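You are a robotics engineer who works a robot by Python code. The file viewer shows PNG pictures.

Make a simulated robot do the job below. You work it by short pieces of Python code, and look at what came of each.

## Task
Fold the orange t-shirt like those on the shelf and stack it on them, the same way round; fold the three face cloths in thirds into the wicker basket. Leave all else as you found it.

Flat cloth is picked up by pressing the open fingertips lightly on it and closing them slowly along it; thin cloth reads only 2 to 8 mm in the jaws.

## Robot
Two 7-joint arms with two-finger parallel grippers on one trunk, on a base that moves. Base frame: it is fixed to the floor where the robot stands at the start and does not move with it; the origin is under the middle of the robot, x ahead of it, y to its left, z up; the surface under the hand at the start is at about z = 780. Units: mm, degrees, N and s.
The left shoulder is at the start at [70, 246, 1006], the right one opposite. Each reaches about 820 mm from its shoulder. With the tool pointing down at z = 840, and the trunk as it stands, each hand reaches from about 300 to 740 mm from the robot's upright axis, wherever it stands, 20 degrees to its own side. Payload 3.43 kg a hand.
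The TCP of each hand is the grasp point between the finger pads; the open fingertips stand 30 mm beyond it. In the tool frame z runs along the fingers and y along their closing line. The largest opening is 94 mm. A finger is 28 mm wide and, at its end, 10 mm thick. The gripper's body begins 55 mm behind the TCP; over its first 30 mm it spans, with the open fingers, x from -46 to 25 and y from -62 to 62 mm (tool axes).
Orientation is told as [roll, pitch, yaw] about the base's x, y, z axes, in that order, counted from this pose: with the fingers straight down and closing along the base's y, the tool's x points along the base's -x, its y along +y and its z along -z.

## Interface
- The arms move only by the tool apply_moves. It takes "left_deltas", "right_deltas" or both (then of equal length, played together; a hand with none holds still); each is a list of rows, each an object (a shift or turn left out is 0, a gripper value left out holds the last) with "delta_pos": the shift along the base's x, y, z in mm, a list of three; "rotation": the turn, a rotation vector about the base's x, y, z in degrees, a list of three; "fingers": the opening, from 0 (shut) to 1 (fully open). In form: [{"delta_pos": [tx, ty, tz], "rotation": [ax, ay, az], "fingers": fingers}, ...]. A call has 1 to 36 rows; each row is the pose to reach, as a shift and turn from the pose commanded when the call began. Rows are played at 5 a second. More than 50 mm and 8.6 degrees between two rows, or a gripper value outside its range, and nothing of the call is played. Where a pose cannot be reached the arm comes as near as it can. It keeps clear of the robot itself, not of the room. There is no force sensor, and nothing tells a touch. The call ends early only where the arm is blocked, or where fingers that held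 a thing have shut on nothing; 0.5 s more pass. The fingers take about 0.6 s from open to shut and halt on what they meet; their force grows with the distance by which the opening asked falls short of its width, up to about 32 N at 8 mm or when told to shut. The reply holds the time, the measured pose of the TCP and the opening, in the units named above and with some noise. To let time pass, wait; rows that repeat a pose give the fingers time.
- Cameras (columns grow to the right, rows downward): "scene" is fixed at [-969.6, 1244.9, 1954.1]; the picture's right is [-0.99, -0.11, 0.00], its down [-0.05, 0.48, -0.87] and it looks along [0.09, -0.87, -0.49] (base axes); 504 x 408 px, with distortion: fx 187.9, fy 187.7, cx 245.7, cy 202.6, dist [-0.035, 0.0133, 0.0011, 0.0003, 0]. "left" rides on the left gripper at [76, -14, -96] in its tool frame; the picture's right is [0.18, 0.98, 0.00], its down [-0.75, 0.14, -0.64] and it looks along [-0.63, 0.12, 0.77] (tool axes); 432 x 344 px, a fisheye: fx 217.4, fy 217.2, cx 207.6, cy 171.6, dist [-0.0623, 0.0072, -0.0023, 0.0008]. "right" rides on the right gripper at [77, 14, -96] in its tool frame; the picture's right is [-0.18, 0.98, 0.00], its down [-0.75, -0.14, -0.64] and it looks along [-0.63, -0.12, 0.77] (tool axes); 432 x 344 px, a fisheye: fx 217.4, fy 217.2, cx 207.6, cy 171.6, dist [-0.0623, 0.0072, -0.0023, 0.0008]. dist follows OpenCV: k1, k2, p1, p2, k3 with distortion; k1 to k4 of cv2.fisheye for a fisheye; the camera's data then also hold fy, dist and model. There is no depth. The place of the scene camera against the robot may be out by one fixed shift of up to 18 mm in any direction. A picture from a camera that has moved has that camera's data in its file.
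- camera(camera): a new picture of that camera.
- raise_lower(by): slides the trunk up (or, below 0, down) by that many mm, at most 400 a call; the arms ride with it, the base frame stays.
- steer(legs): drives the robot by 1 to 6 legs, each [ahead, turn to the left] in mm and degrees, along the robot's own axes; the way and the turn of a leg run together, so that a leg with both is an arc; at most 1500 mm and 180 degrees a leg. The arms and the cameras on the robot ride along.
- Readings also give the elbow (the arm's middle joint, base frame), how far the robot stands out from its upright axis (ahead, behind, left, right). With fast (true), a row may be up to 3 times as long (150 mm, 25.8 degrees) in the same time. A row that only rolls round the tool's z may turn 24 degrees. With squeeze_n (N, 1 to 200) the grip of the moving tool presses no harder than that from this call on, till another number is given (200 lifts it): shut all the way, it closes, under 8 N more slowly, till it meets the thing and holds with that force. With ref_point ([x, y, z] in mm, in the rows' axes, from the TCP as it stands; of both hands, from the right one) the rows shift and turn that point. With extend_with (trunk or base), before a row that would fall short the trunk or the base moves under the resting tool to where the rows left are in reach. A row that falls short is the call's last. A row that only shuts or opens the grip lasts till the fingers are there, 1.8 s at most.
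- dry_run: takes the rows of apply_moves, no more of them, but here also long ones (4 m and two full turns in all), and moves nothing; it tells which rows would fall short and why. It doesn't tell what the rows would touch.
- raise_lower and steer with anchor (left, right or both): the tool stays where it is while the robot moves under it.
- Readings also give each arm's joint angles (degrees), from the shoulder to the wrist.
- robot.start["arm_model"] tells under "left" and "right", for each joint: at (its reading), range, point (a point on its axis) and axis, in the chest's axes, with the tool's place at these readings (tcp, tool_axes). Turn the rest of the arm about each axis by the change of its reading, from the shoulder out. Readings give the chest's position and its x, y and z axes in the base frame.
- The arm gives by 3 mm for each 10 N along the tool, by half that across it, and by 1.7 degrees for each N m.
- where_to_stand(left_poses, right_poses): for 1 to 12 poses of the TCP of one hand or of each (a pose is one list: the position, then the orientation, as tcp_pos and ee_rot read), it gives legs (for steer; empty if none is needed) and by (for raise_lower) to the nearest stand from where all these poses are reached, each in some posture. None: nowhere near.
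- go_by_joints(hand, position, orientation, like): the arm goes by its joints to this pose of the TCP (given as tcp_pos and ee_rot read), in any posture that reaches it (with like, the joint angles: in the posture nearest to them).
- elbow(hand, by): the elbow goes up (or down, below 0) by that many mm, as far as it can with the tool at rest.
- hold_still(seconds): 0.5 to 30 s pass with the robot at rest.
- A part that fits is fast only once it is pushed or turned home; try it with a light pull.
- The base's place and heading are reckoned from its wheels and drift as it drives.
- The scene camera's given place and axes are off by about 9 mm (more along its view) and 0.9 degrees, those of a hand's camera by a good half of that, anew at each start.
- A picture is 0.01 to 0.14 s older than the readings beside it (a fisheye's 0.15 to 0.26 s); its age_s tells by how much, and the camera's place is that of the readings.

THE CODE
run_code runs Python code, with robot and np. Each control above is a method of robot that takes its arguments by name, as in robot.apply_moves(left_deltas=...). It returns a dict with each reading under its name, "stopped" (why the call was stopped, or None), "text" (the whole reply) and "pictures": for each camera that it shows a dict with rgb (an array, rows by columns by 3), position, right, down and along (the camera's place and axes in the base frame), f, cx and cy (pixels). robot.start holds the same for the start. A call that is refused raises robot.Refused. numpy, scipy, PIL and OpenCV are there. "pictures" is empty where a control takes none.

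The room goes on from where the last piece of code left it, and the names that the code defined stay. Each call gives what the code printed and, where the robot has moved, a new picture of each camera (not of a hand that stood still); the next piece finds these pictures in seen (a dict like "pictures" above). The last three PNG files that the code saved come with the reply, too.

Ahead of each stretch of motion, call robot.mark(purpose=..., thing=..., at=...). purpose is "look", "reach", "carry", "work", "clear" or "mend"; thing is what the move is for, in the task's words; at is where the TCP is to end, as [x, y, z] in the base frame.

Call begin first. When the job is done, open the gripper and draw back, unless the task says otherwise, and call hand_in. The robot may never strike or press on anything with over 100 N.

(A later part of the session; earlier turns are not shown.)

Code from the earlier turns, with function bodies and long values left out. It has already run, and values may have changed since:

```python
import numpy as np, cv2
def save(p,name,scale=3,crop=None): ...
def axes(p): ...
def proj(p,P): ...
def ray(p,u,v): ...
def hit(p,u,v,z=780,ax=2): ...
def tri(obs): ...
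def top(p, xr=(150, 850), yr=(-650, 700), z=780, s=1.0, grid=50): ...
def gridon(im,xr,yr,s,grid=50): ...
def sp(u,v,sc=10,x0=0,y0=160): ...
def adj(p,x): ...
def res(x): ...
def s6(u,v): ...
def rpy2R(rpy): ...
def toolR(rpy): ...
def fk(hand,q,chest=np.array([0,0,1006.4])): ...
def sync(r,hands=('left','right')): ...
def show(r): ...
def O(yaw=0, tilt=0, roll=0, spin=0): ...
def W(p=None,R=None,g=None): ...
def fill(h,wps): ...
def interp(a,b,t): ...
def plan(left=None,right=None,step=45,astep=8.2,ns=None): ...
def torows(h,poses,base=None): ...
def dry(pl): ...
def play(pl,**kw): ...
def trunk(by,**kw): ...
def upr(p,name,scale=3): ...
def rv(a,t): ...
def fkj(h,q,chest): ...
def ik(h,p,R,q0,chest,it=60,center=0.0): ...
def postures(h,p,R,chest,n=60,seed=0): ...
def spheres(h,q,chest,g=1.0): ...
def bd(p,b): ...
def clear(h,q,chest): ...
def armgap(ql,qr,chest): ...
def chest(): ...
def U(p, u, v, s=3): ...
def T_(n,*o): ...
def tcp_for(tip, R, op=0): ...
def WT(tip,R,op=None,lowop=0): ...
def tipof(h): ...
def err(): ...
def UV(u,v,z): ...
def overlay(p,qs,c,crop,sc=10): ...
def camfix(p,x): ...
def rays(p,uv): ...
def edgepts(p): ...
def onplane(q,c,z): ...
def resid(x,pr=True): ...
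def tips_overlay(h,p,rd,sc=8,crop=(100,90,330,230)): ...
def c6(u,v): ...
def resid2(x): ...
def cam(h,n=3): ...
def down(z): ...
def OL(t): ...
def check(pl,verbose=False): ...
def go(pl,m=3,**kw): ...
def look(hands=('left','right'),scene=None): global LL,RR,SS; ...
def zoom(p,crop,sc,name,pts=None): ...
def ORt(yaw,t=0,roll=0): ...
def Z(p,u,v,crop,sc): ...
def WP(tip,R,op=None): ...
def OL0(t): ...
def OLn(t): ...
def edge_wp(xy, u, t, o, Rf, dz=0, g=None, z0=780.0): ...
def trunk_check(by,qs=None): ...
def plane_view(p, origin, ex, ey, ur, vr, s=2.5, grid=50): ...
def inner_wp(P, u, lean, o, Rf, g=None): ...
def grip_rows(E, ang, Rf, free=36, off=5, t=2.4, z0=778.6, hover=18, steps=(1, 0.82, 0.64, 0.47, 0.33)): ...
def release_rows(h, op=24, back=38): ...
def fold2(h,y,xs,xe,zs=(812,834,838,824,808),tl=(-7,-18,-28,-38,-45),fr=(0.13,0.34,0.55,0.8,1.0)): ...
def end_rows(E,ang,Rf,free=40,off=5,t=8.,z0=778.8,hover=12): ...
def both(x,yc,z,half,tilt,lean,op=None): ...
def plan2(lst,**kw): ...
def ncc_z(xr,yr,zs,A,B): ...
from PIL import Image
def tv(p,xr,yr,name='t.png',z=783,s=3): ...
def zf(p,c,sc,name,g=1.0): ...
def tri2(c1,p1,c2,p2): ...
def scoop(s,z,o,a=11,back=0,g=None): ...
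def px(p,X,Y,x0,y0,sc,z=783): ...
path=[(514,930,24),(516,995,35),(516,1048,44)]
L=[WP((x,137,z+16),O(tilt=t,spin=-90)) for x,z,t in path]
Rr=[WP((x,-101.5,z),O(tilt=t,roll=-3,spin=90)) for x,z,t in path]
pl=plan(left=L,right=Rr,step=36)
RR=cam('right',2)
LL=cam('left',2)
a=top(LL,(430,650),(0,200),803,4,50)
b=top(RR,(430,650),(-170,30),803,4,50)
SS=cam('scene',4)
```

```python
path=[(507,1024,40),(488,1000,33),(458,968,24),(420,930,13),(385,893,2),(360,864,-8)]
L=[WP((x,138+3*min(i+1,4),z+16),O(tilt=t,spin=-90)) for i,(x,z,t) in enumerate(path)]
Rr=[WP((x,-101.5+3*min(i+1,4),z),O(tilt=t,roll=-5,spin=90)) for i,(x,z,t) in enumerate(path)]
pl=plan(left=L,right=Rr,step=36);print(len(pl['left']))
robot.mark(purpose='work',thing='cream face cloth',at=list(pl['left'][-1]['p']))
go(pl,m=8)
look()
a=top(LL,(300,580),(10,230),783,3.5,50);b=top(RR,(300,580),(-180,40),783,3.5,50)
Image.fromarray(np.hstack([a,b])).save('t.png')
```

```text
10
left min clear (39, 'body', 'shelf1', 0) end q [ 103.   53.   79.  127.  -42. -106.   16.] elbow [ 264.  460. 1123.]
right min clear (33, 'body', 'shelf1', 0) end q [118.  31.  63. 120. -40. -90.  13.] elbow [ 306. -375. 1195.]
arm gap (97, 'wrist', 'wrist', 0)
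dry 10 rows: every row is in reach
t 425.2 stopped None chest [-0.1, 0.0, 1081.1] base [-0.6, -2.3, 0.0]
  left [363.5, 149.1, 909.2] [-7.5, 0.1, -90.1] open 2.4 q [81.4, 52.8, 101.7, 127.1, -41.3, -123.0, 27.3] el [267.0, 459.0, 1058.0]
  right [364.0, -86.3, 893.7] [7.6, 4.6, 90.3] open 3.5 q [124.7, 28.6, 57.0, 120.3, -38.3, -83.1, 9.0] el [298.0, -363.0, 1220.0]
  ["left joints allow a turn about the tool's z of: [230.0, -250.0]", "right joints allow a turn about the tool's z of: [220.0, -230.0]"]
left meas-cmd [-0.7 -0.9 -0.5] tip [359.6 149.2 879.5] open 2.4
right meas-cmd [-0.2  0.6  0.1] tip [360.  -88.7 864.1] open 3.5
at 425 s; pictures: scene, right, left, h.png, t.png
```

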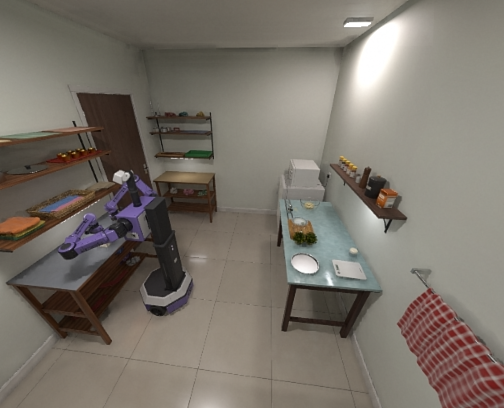

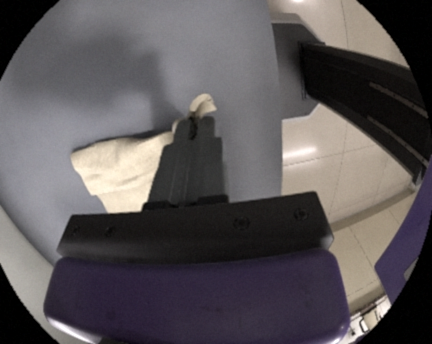

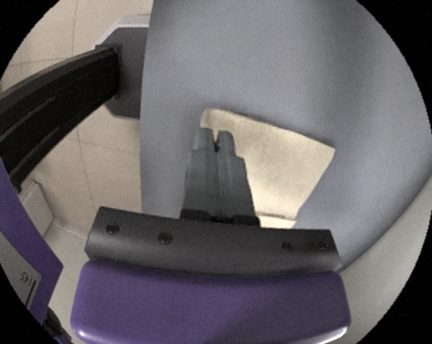

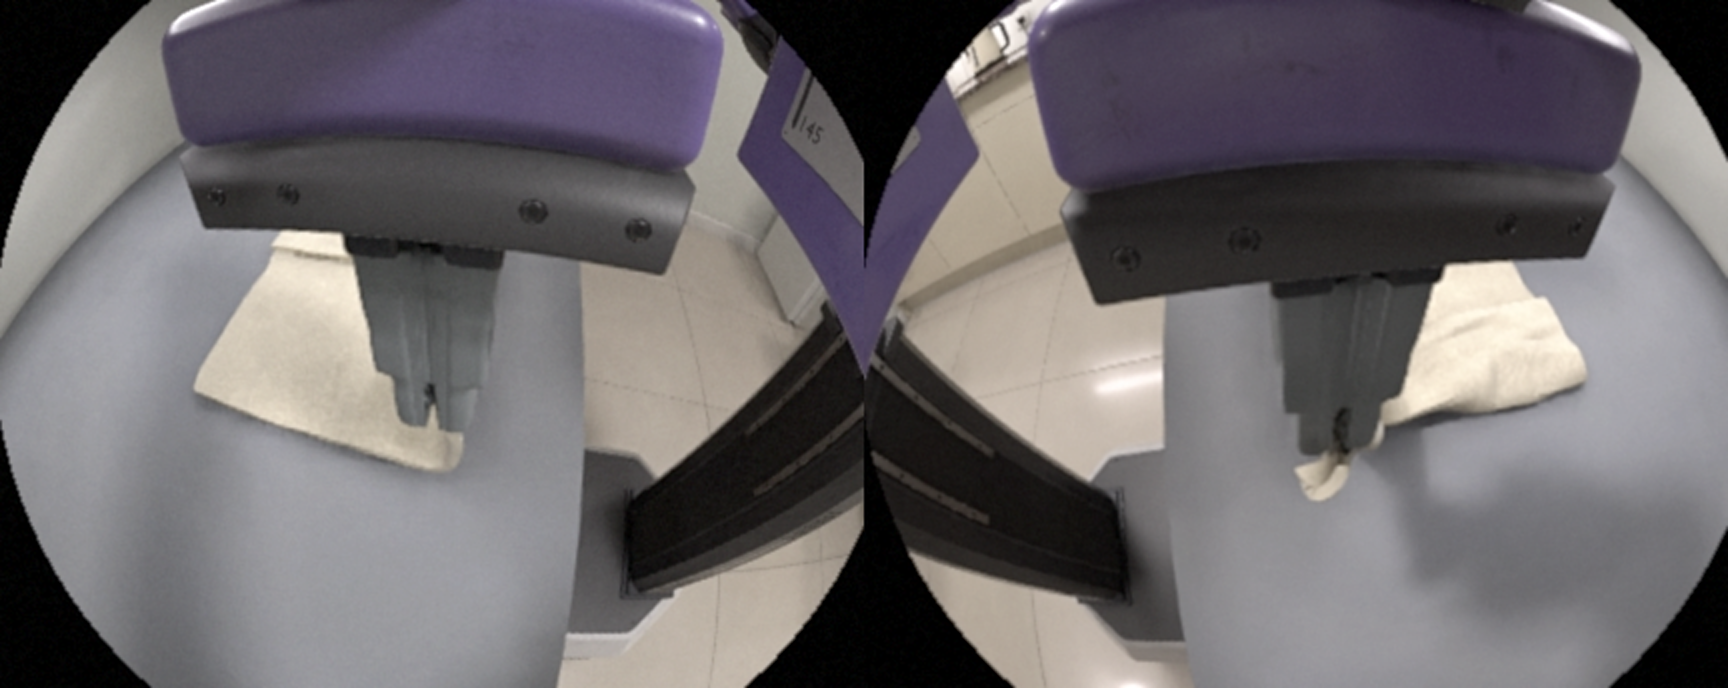

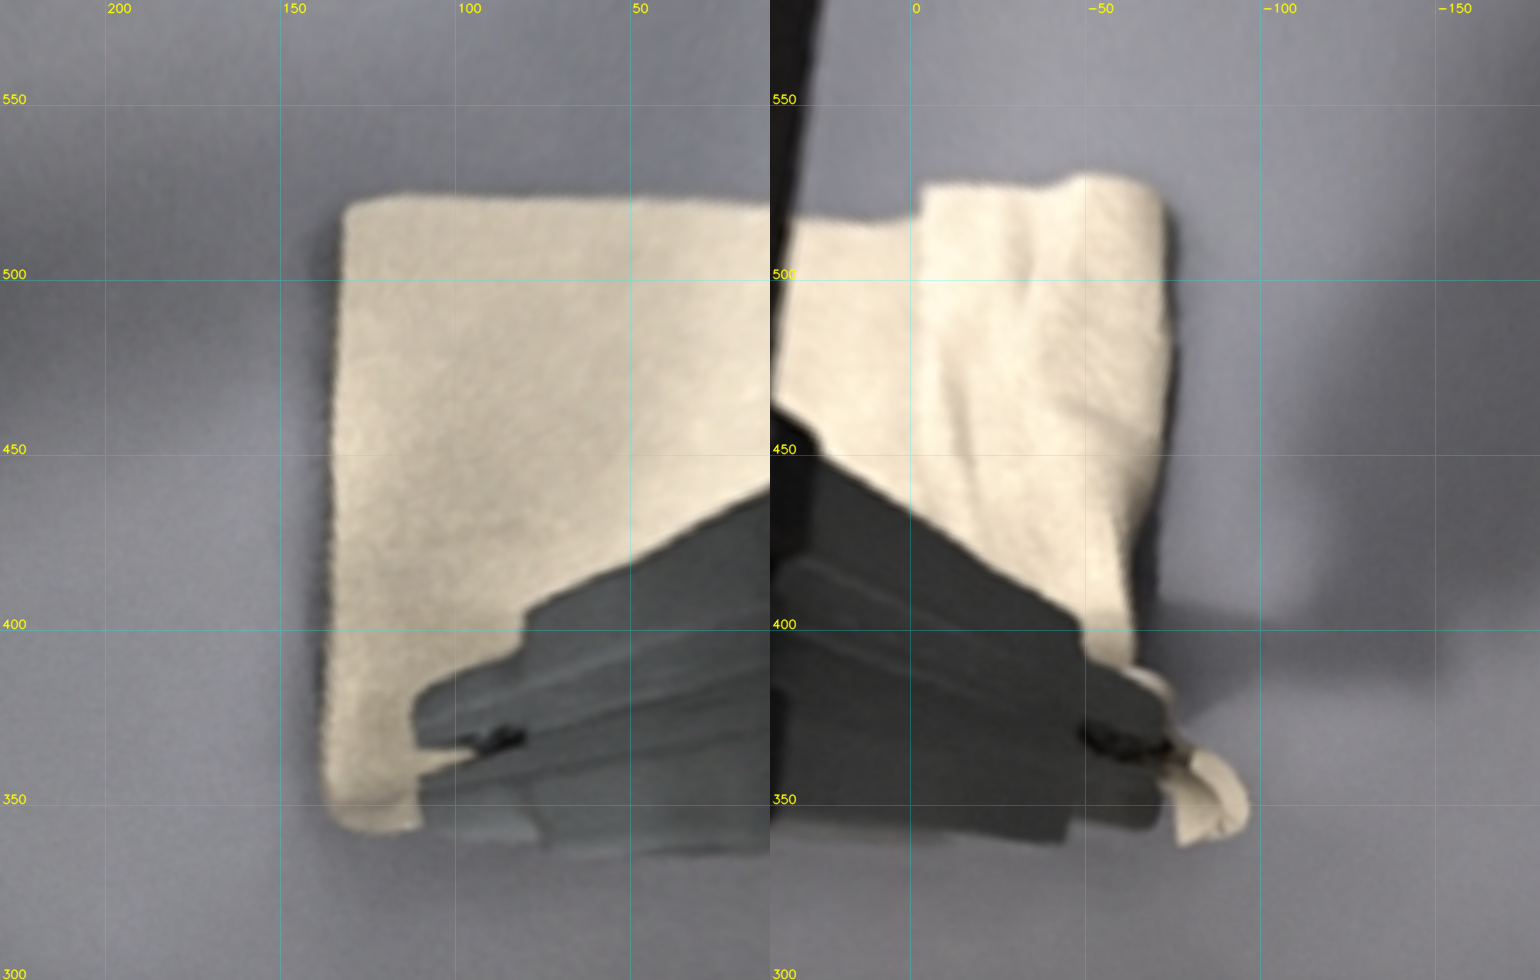

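```python
def Lf(x,y,z,t,op=None,r=0,sp=-90): return WP((x,y,z),O(tilt=t,roll=r,spin=sp),op)
def Rt(x,y,z,t,op=None,r=0,sp=90): return WP((x,y,z),O(tilt=t,roll=r,spin=sp),op)
L=[Lf(325,140,850,-10),Lf(292,131,818,-12),Lf(271,127,798,-15),Lf(262,127,798,-16,24),Lf(254,127,800,-18,28),Lf(264,127,836,-17,36),Lf(400,124,850,-2,42),Lf(500,119,822,8,42)]
Rr=[Rt(335,-97,836,-6,r=-4),Rt(315,-106,810,-3,r=-2),Rt(302,-108,793,-2),Rt(288,-108,793,-3,34),Rt(284,-108,796,-4,38),Rt(290,-108,840,-4,40),Rt(365,-90,866,0,40,sp=70),Rt(440,-70,870,3,40,sp=45)]
pl=plan(left=L,right=Rr,step=45);print(len(pl['left']))
check(pl);dry(pl)
```

```text
15
left min clear (30, 'wrist', 'shelf1', 14) end q [ 94.  40.  79. 107. -69. -93.   6.] elbow [ 310.  410. 1091.]
right min clear (45, 'wrist', 'shelf1', 14) end q [124.  26.  56. 112. -48. -76.  49.] elbow [ 303. -353. 1219.]
arm gap (66, 'wrist', 'body', 14)
dry 15 rows: every row is in reach
at 425 s; pictures: scene
```

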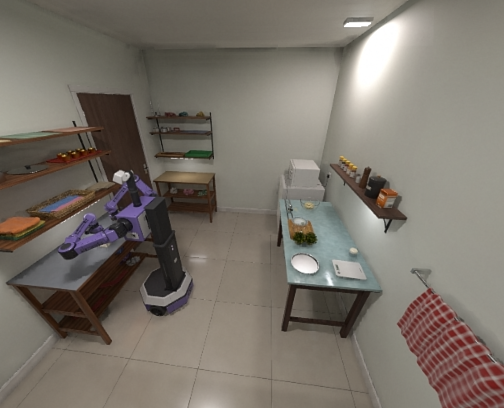

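```python
robot.mark(purpose='work',thing='cream face cloth',at=list(L[2]['p']))
go(plan(left=L[:5],right=Rr[:5]))
robot.mark(purpose='reach',thing='cream face cloth',at=list(Rr[-1]['p']))
go(plan(left=L[5:],right=Rr[5:]))
look()
tv(RR,(230,580),(-200,100),'t2.png',s=3.3)
tv(LL,(230,580),(-50,200),'t.png',s=3.3)
print(RR['position'])
```

```text
left min clear (81, 'body', 'table', 6) end q [  83.   52.   81.  137.  -53. -103.   26.] elbow [ 270.  456. 1053.]
right min clear (93, 'body', 'table', 5) end q [119.  36.  51. 139. -66. -70.  22.] elbow [ 295. -398. 1185.]
arm gap (97, 'wrist', 'wrist', 0)
dry 7 rows: every row is in reach
t 427.1 stopped None chest [0.2, -0.0, 1083.4] base [-0.6, -2.3, 0.0]
  left [263.4, 126.7, 827.9] [-17.6, 0.0, -90.1] open 27.8 q [67.4, 52.0, 95.7, 136.9, -53.0, -114.5, 32.5] el [257.0, 456.0, 1009.0]
  right [286.1, -108.2, 824.4] [3.8, -0.2, 89.8] open 37.5 q [120.2, 34.9, 49.6, 139.4, -66.5, -67.1, 21.6] el [296.0, -393.0, 1193.0]
  ["left joints allow a turn about the tool's z of: [230.0, -240.0]", "right joints allow a turn about the tool's z of: [240.0, -200.0]"]
left meas-cmd [ 0.1 -0.3 -0.6] tip [254.3 126.7 799.3] open 27.8
right meas-cmd [ 0.  -0.2 -1.5] tip [ 284.1 -108.1  794.5] open 37.5
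left min clear (30, 'wrist', 'shelf1', 7) end q [ 86.  41.  87. 107. -71. -99.   8.] elbow [ 308.  412. 1066.]
right min clear (45, 'wrist', 'shelf1', 7) end q [125.  26.  55. 112. -48. -74.  48.] elbow [ 302. -350. 1225.]
arm gap (66, 'wrist', 'body', 7)
dry 8 rows: every row is in reach
t 429.4 stopped None chest [0.1, -0.1, 1082.0] base [-0.6, -2.3, 0.0]
  left [496.4, 118.6, 851.0] [8.1, 0.4, -90.0] open 41.6 q [69.4, 38.8, 106.3, 106.6, -73.6, -115.4, 12.2] el [301.0, 406.0, 1004.0]
  right [438.2, -70.2, 898.3] [-1.9, -2.1, 44.7] open 40.5 q [129.1, 23.0, 50.8, 112.1, -44.6, -69.5, 44.6] el [296.0, -338.0, 1241.0]
  ["left joints allow a turn about the tool's z of: [190.0, -160.0]", "right joints allow a turn about the tool's z of: [180.0, -270.0]"]
left meas-cmd [ 0.6 -0.4 -0.7] tip [500.6 118.8 821.3] open 41.6
right meas-cmd [-0.2 -0.2 -1.7] tip [439.7 -70.1 868.3] open 40.5
[ 366.96860289 -105.78800219  992.13016237]
at 429 s; pictures: scene, right, left, h.png, t2.png, t.png
```

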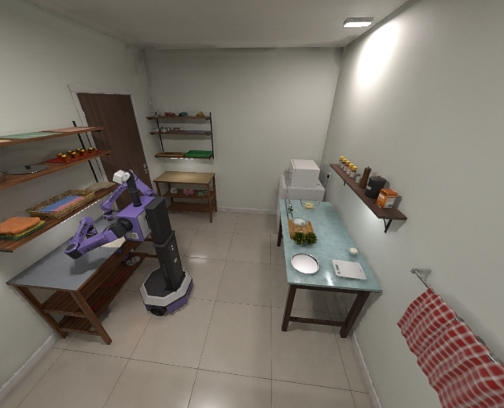

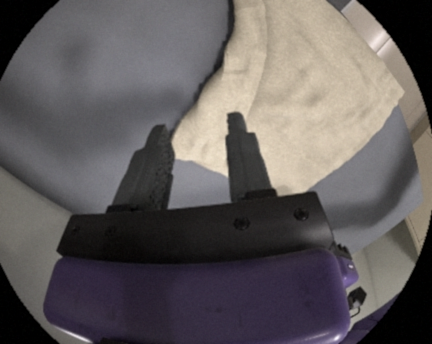

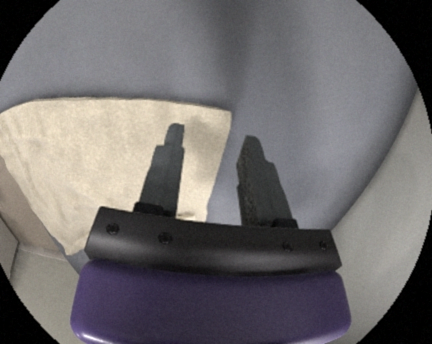

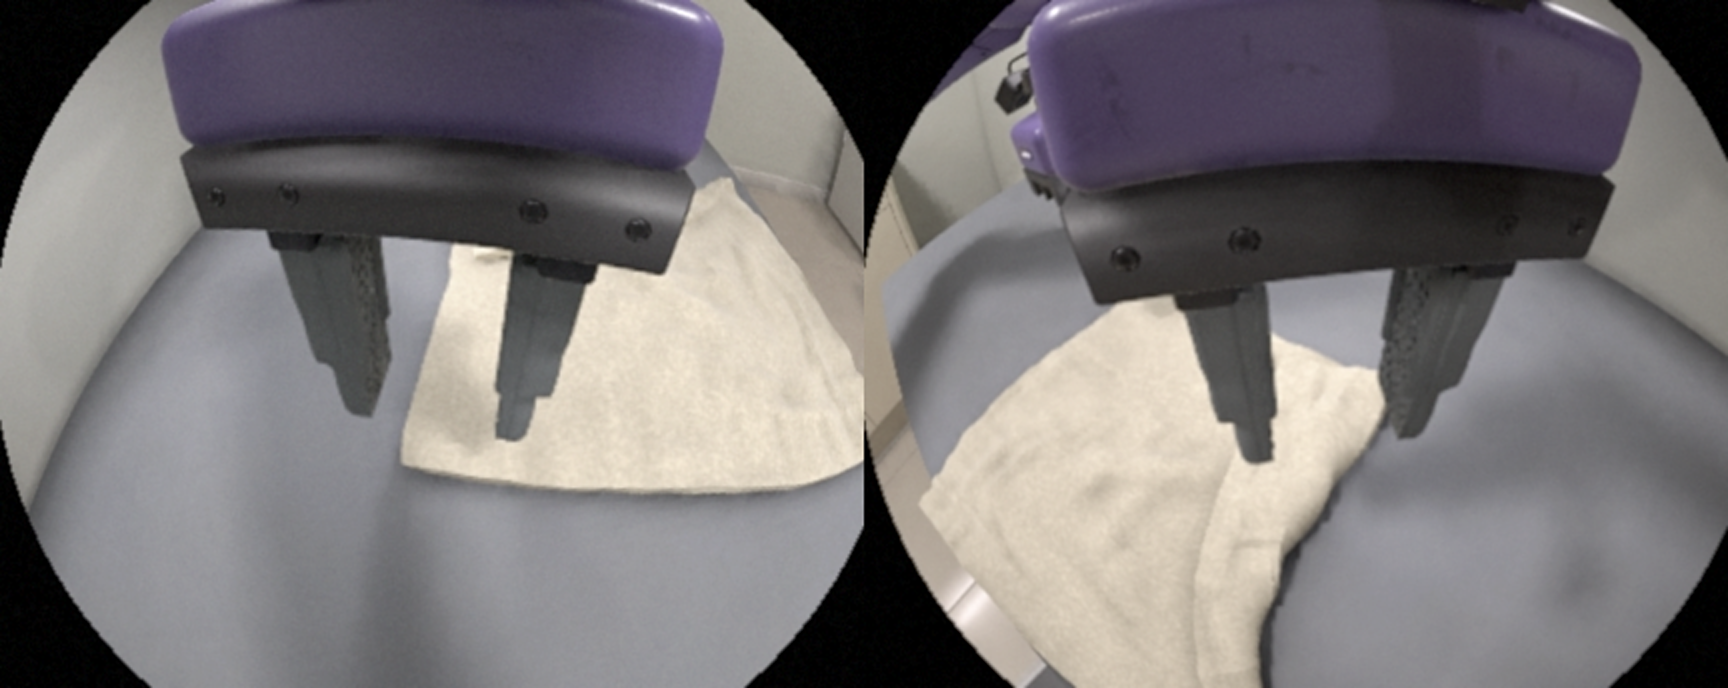

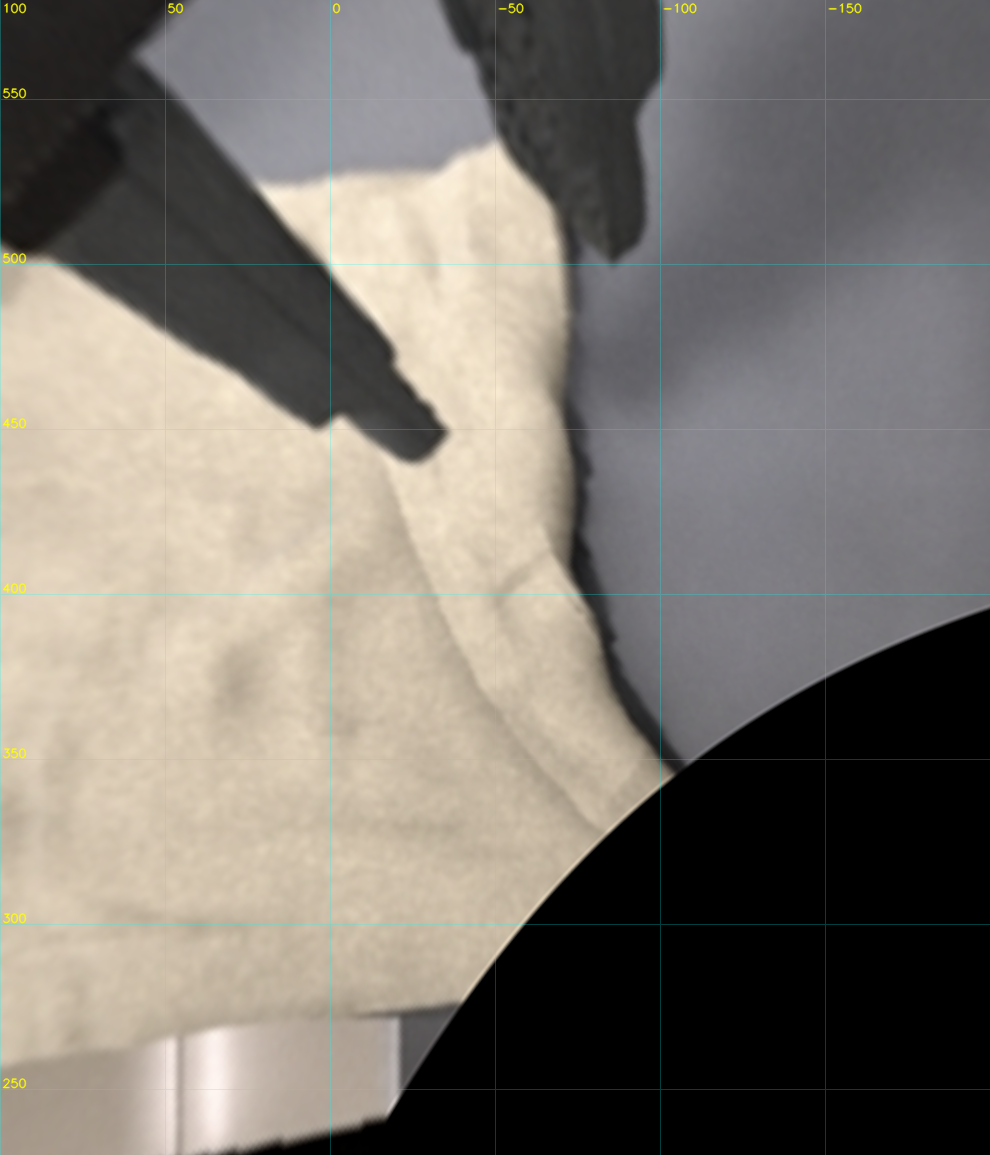

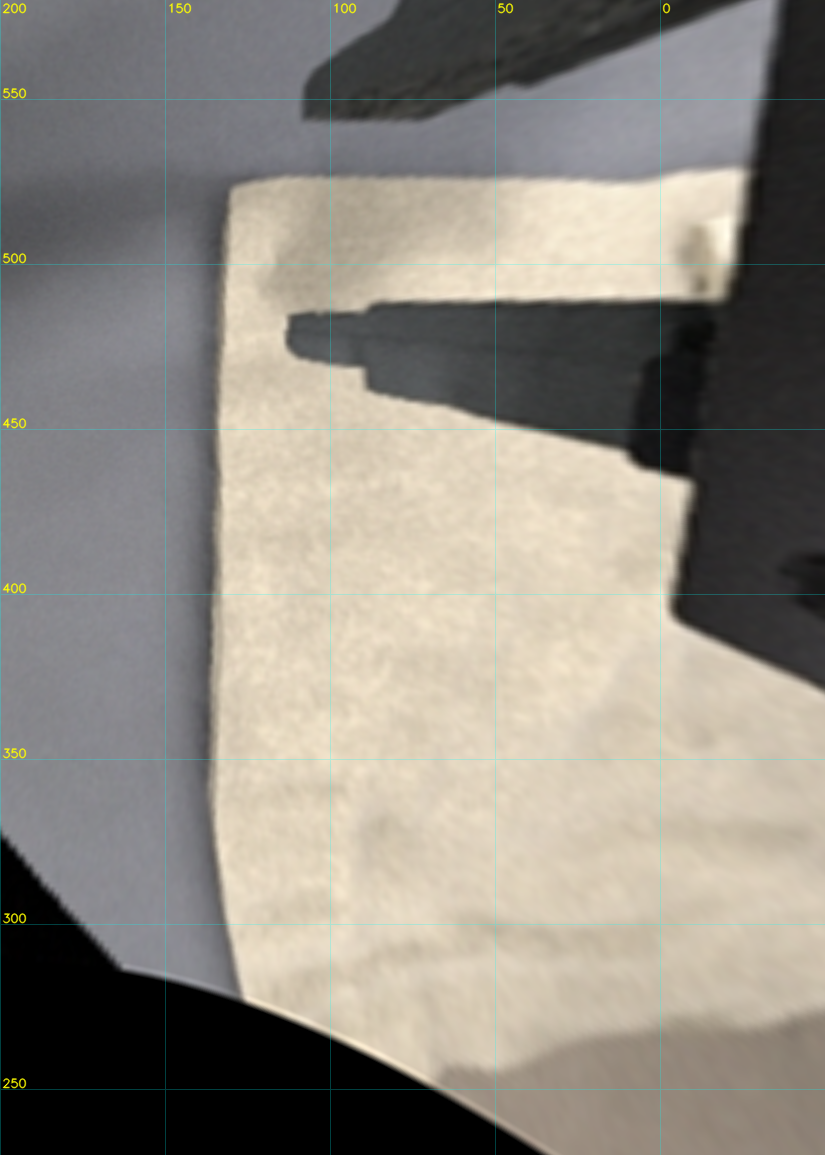

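```python
LL=cam('left',10);RR=cam('right',10)
def ze(p,c,sc,name,lo=5,hi=99.8,floor=None):
    im=p['rgb'][::-1,::-1][c[1]:c[3],c[0]:c[2]].astype(float).mean(2)
    b=np.percentile(im,hi);a=b*0.68 if floor is None else floor
    im=np.clip(255*(im-a)/(b-a),0,255).astype(np.uint8)
    Image.fromarray(np.ascontiguousarray(im)).resize((int((c[2]-c[0])*sc),int((c[3]-c[1])*sc)),Image.BICUBIC).save(name)
ze(LL,(210,75,432,200),7,'z.png')
ze(RR,(100,130,280,344),5.5,'z2.png')
SS=cam('scene',8);save(SS,'s.png',24,(85,225,135,265))
```

```text
at 429 s; pictures: z.png, z2.png, s.png
```

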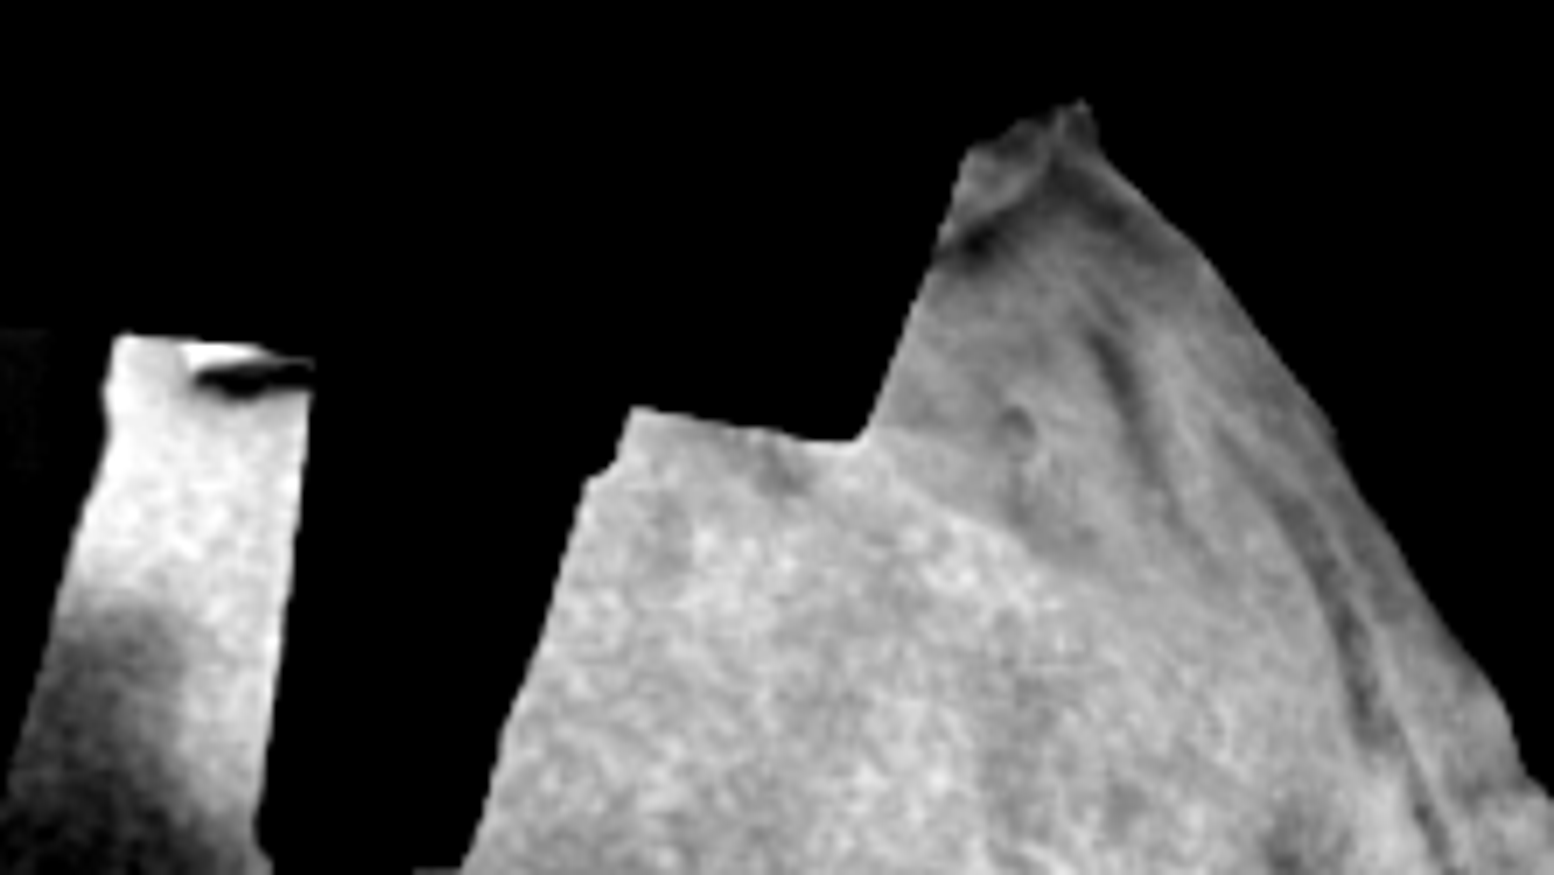

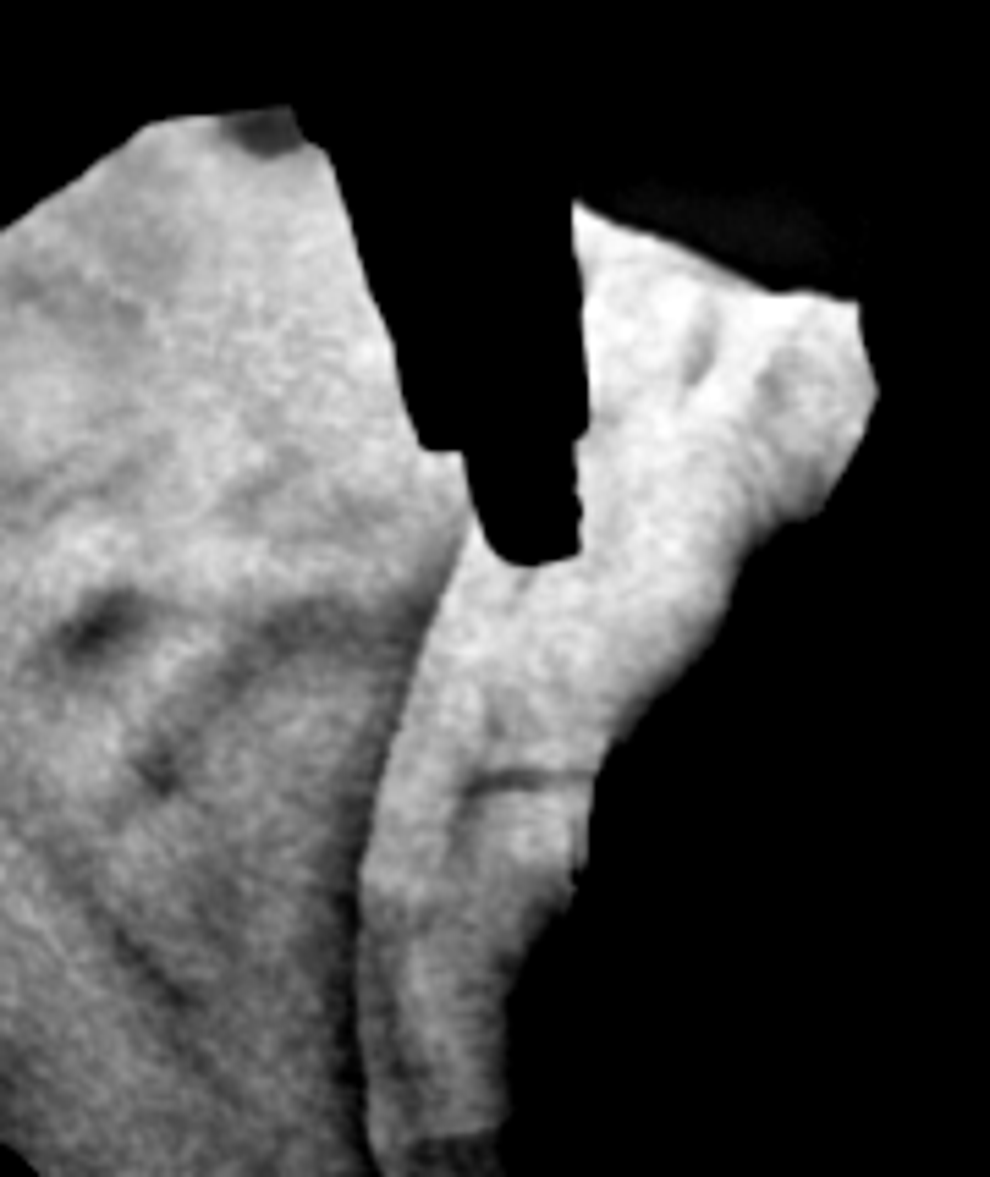

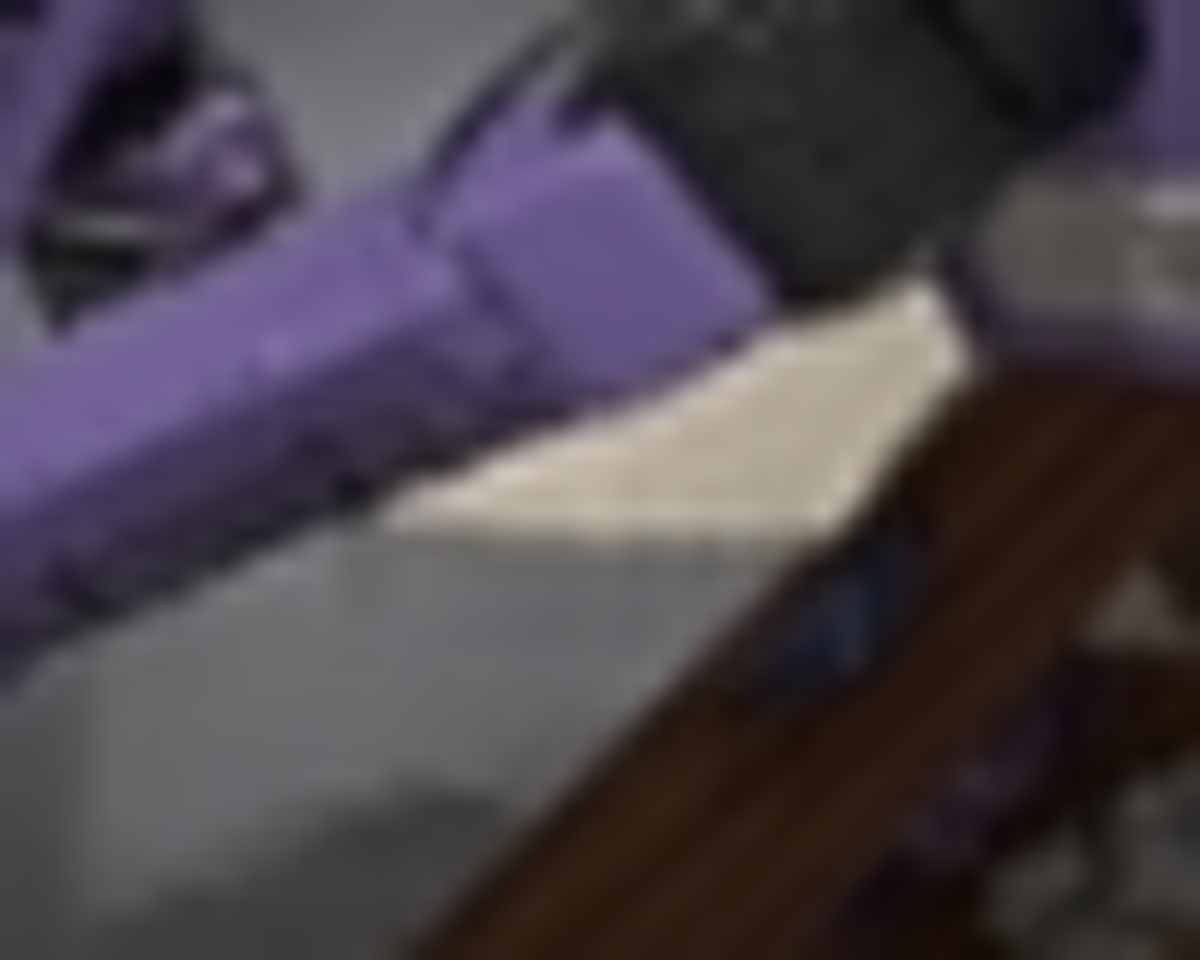

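```python
pl=plan(right=[Rt(470,-42,835,4,42,sp=20),Rt(492,-25,810,2,42,sp=3)])
robot.mark(purpose='mend',thing='cream face cloth',at=list(pl['right'][-1]['p']))
go(pl)
RR=cam('right',8);LL=cam('left',4)
ze(RR,(140,150,330,344),6,'z2.png')
a=top(RR,(380,570),(-110,60),785,6,50).astype(float)
Image.fromarray(np.clip((a-110)*2,0,255).astype(np.uint8)).save('t2.png')
save(np.ascontiguousarray(np.hstack([LL['rgb'][::-1,::-1],RR['rgb'][::-1,::-1]])),'h.png',2)
print(RR['position'],LL['position'])
```

```text
right min clear (27, 'wrist', 'shelf1', 5) end q [119.   9.  48.  93. -42. -65.  79.] elbow [ 333. -270. 1204.]
arm gap (19, 'wrist', 'wrist', 6)
dry 7 rows: every row is in reach
t 431.3 stopped None chest [0.2, 0.1, 1083.4] base [-0.6, -2.3, 0.0]
  left [496.3, 118.7, 850.6] [8.1, 0.3, -90.0] open 41.6 q [69.1, 38.8, 106.3, 106.6, -74.0, -115.2, 12.1] el [300.0, 406.0, 1005.0]
  right [490.4, -24.7, 838.1] [-0.2, -2.1, 2.9] open 40.5 q [121.3, 6.0, 44.2, 93.4, -39.0, -60.7, 76.2] el [329.0, -256.0, 1216.0]
  ["right joints allow a turn about the tool's z of: [120.0, -280.0]"]
left meas-cmd [ 0.5 -0.3 -1.1] tip [500.5 118.9 820.9] open 41.6
right meas-cmd [-0.6  0.3 -1.9] tip [491.5 -24.7 808.1] open 40.5
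[414.14615274  -6.58601855 932.45700729] [464.75749599 201.29060782 949.26359065]
at 431 s; pictures: scene, right, z2.png, t2.png, h.png
```

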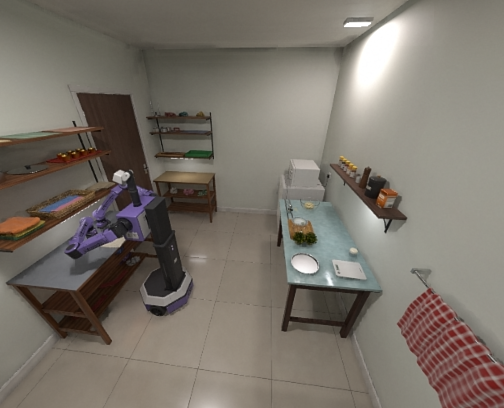

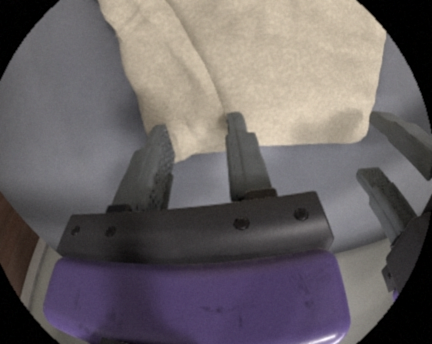

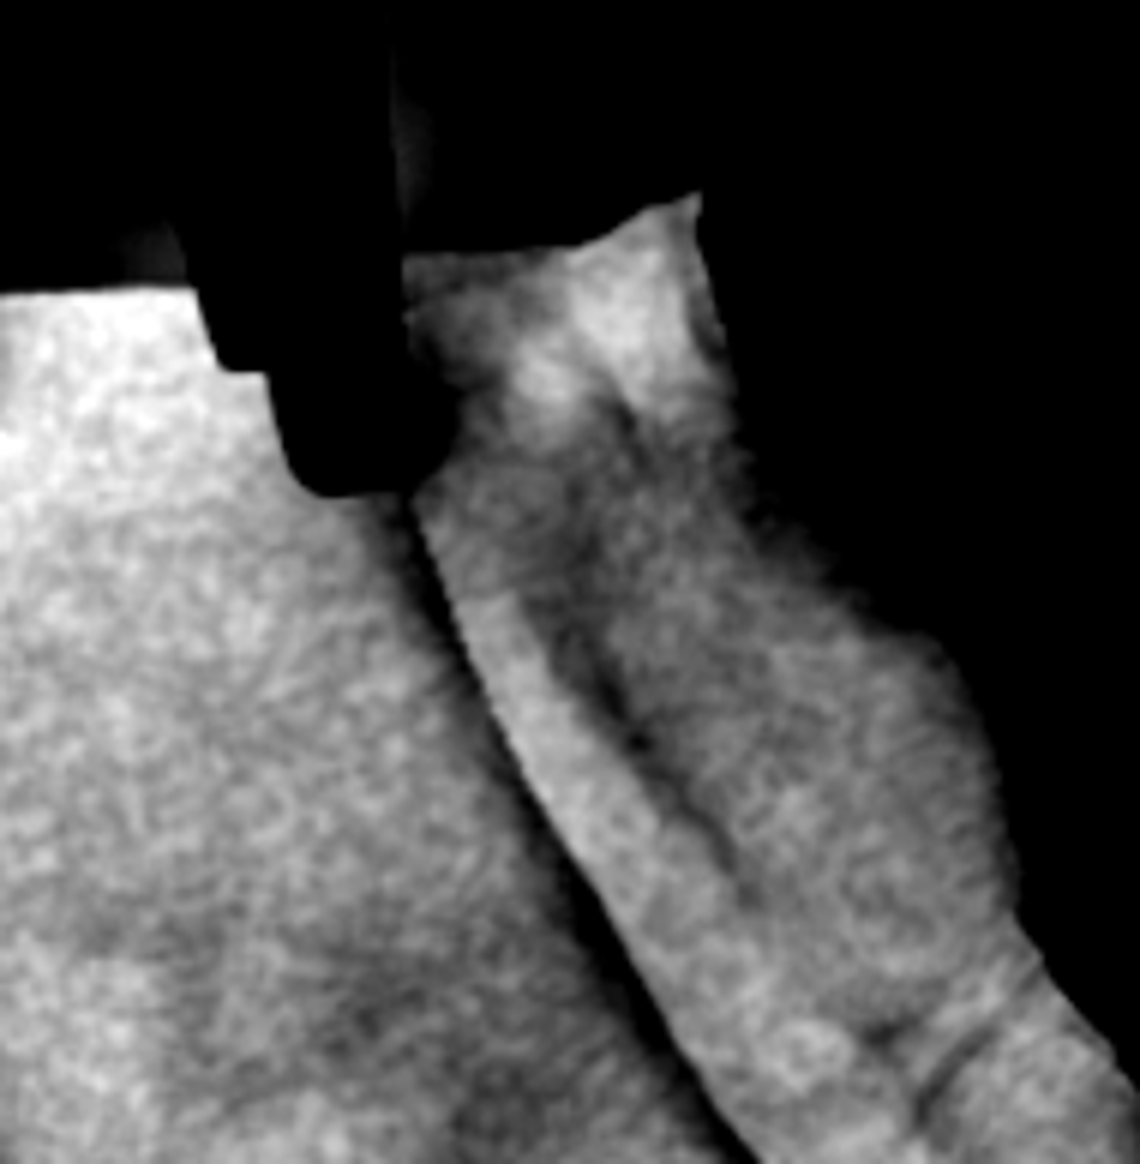

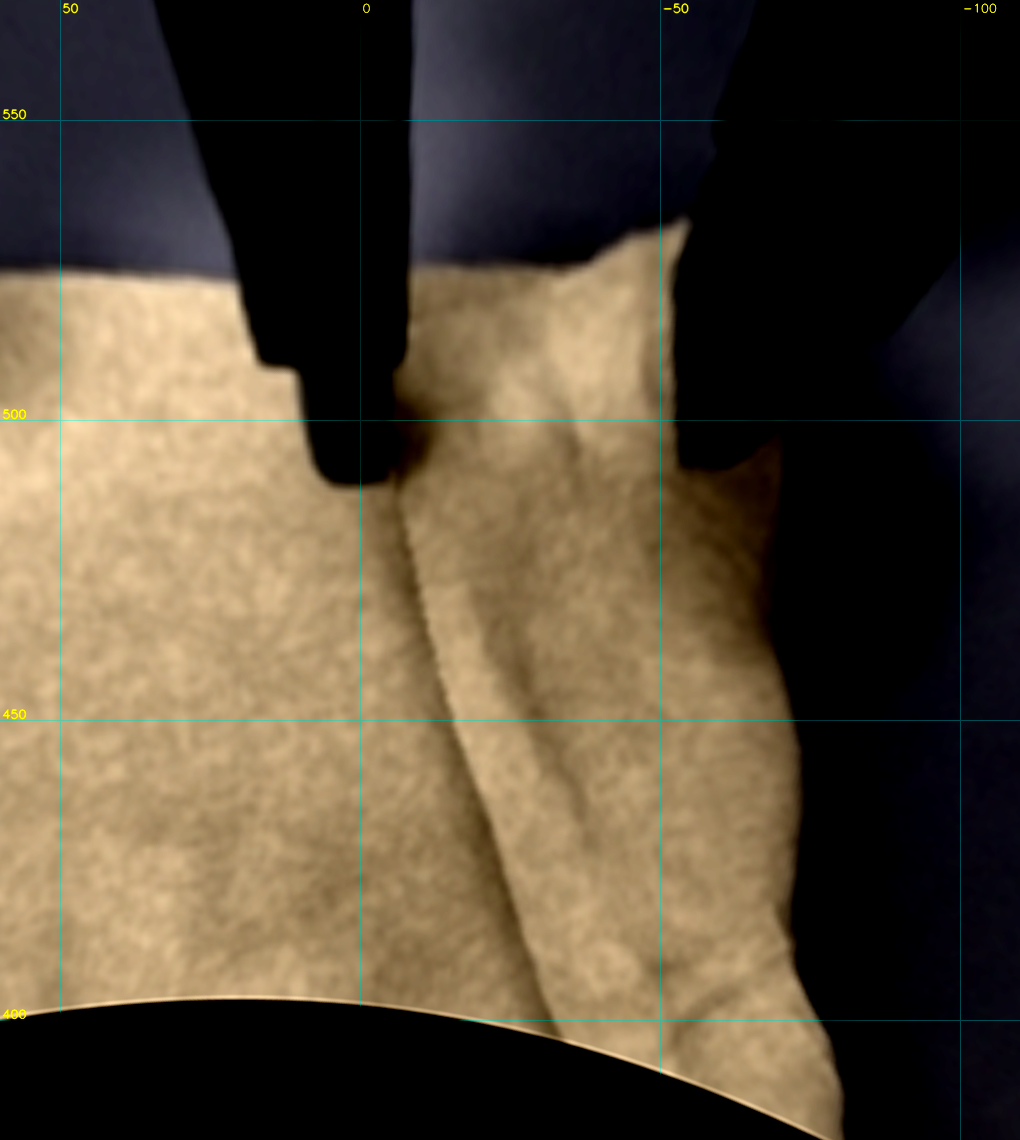

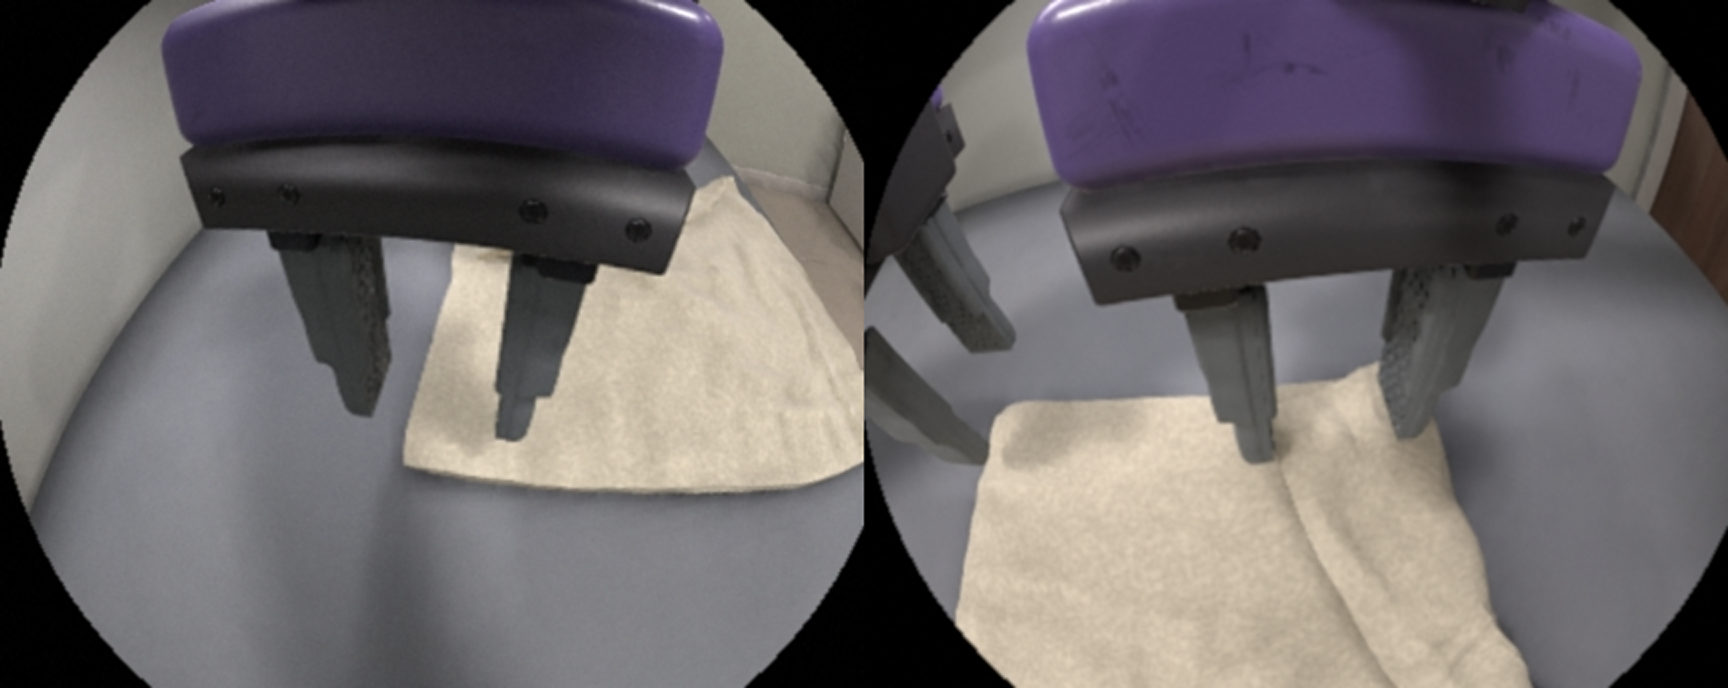

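```python
rD=grip_rows((501,-5),95,O(spin=5),free=34,off=7,t=-0.3,z0=786.5,hover=9)
rD[-1]['p'][2]-=1.6
pl=plan(right=rD)
robot.mark(purpose='mend',thing='cream face cloth',at=list(pl['right'][-1]['p']))
go(pl)
RR=cam('right',4);LL=cam('left',4)
save(np.ascontiguousarray(np.hstack([LL['rgb'][::-1,::-1],RR['rgb'][::-1,::-1]])),'h.png',2)
zf(RR,(170,170,310,310),8,'z2.png',2.0)
```

```text
right min clear (33, 'fore', 'shelf1', 0) end q [114.   8.  47.  88. -42. -67.  75.] elbow [ 343. -263. 1184.]
arm gap (19, 'wrist', 'wrist', 0)
dry 7 rows: every row is in reach
t 433.3 stopped None chest [-0.3, 0.5, 1082.3] base [-0.6, -2.3, 0.0]
  left [495.5, 119.2, 851.0] [8.2, 0.3, -89.9] open 41.6 q [69.3, 38.9, 106.3, 106.8, -73.8, -115.3, 12.2] el [300.0, 406.0, 1004.0]
  right [503.5, -34.7, 817.2] [-2.2, -0.2, 4.7] open 5.4 q [117.0, 5.3, 43.5, 88.2, -38.3, -63.9, 72.5] el [338.1, -253.0, 1195.0]
  ["right joints allow a turn about the tool's z of: [130.0, -270.0]"]
left meas-cmd [-0.3  0.2 -0.7] tip [499.8 119.4 821.3] open 41.6
right meas-cmd [-0.2  0.9  0.4] tip [503.7 -35.8 787.2] open 5.4
at 433 s; pictures: scene, right, h.png, z2.png
```

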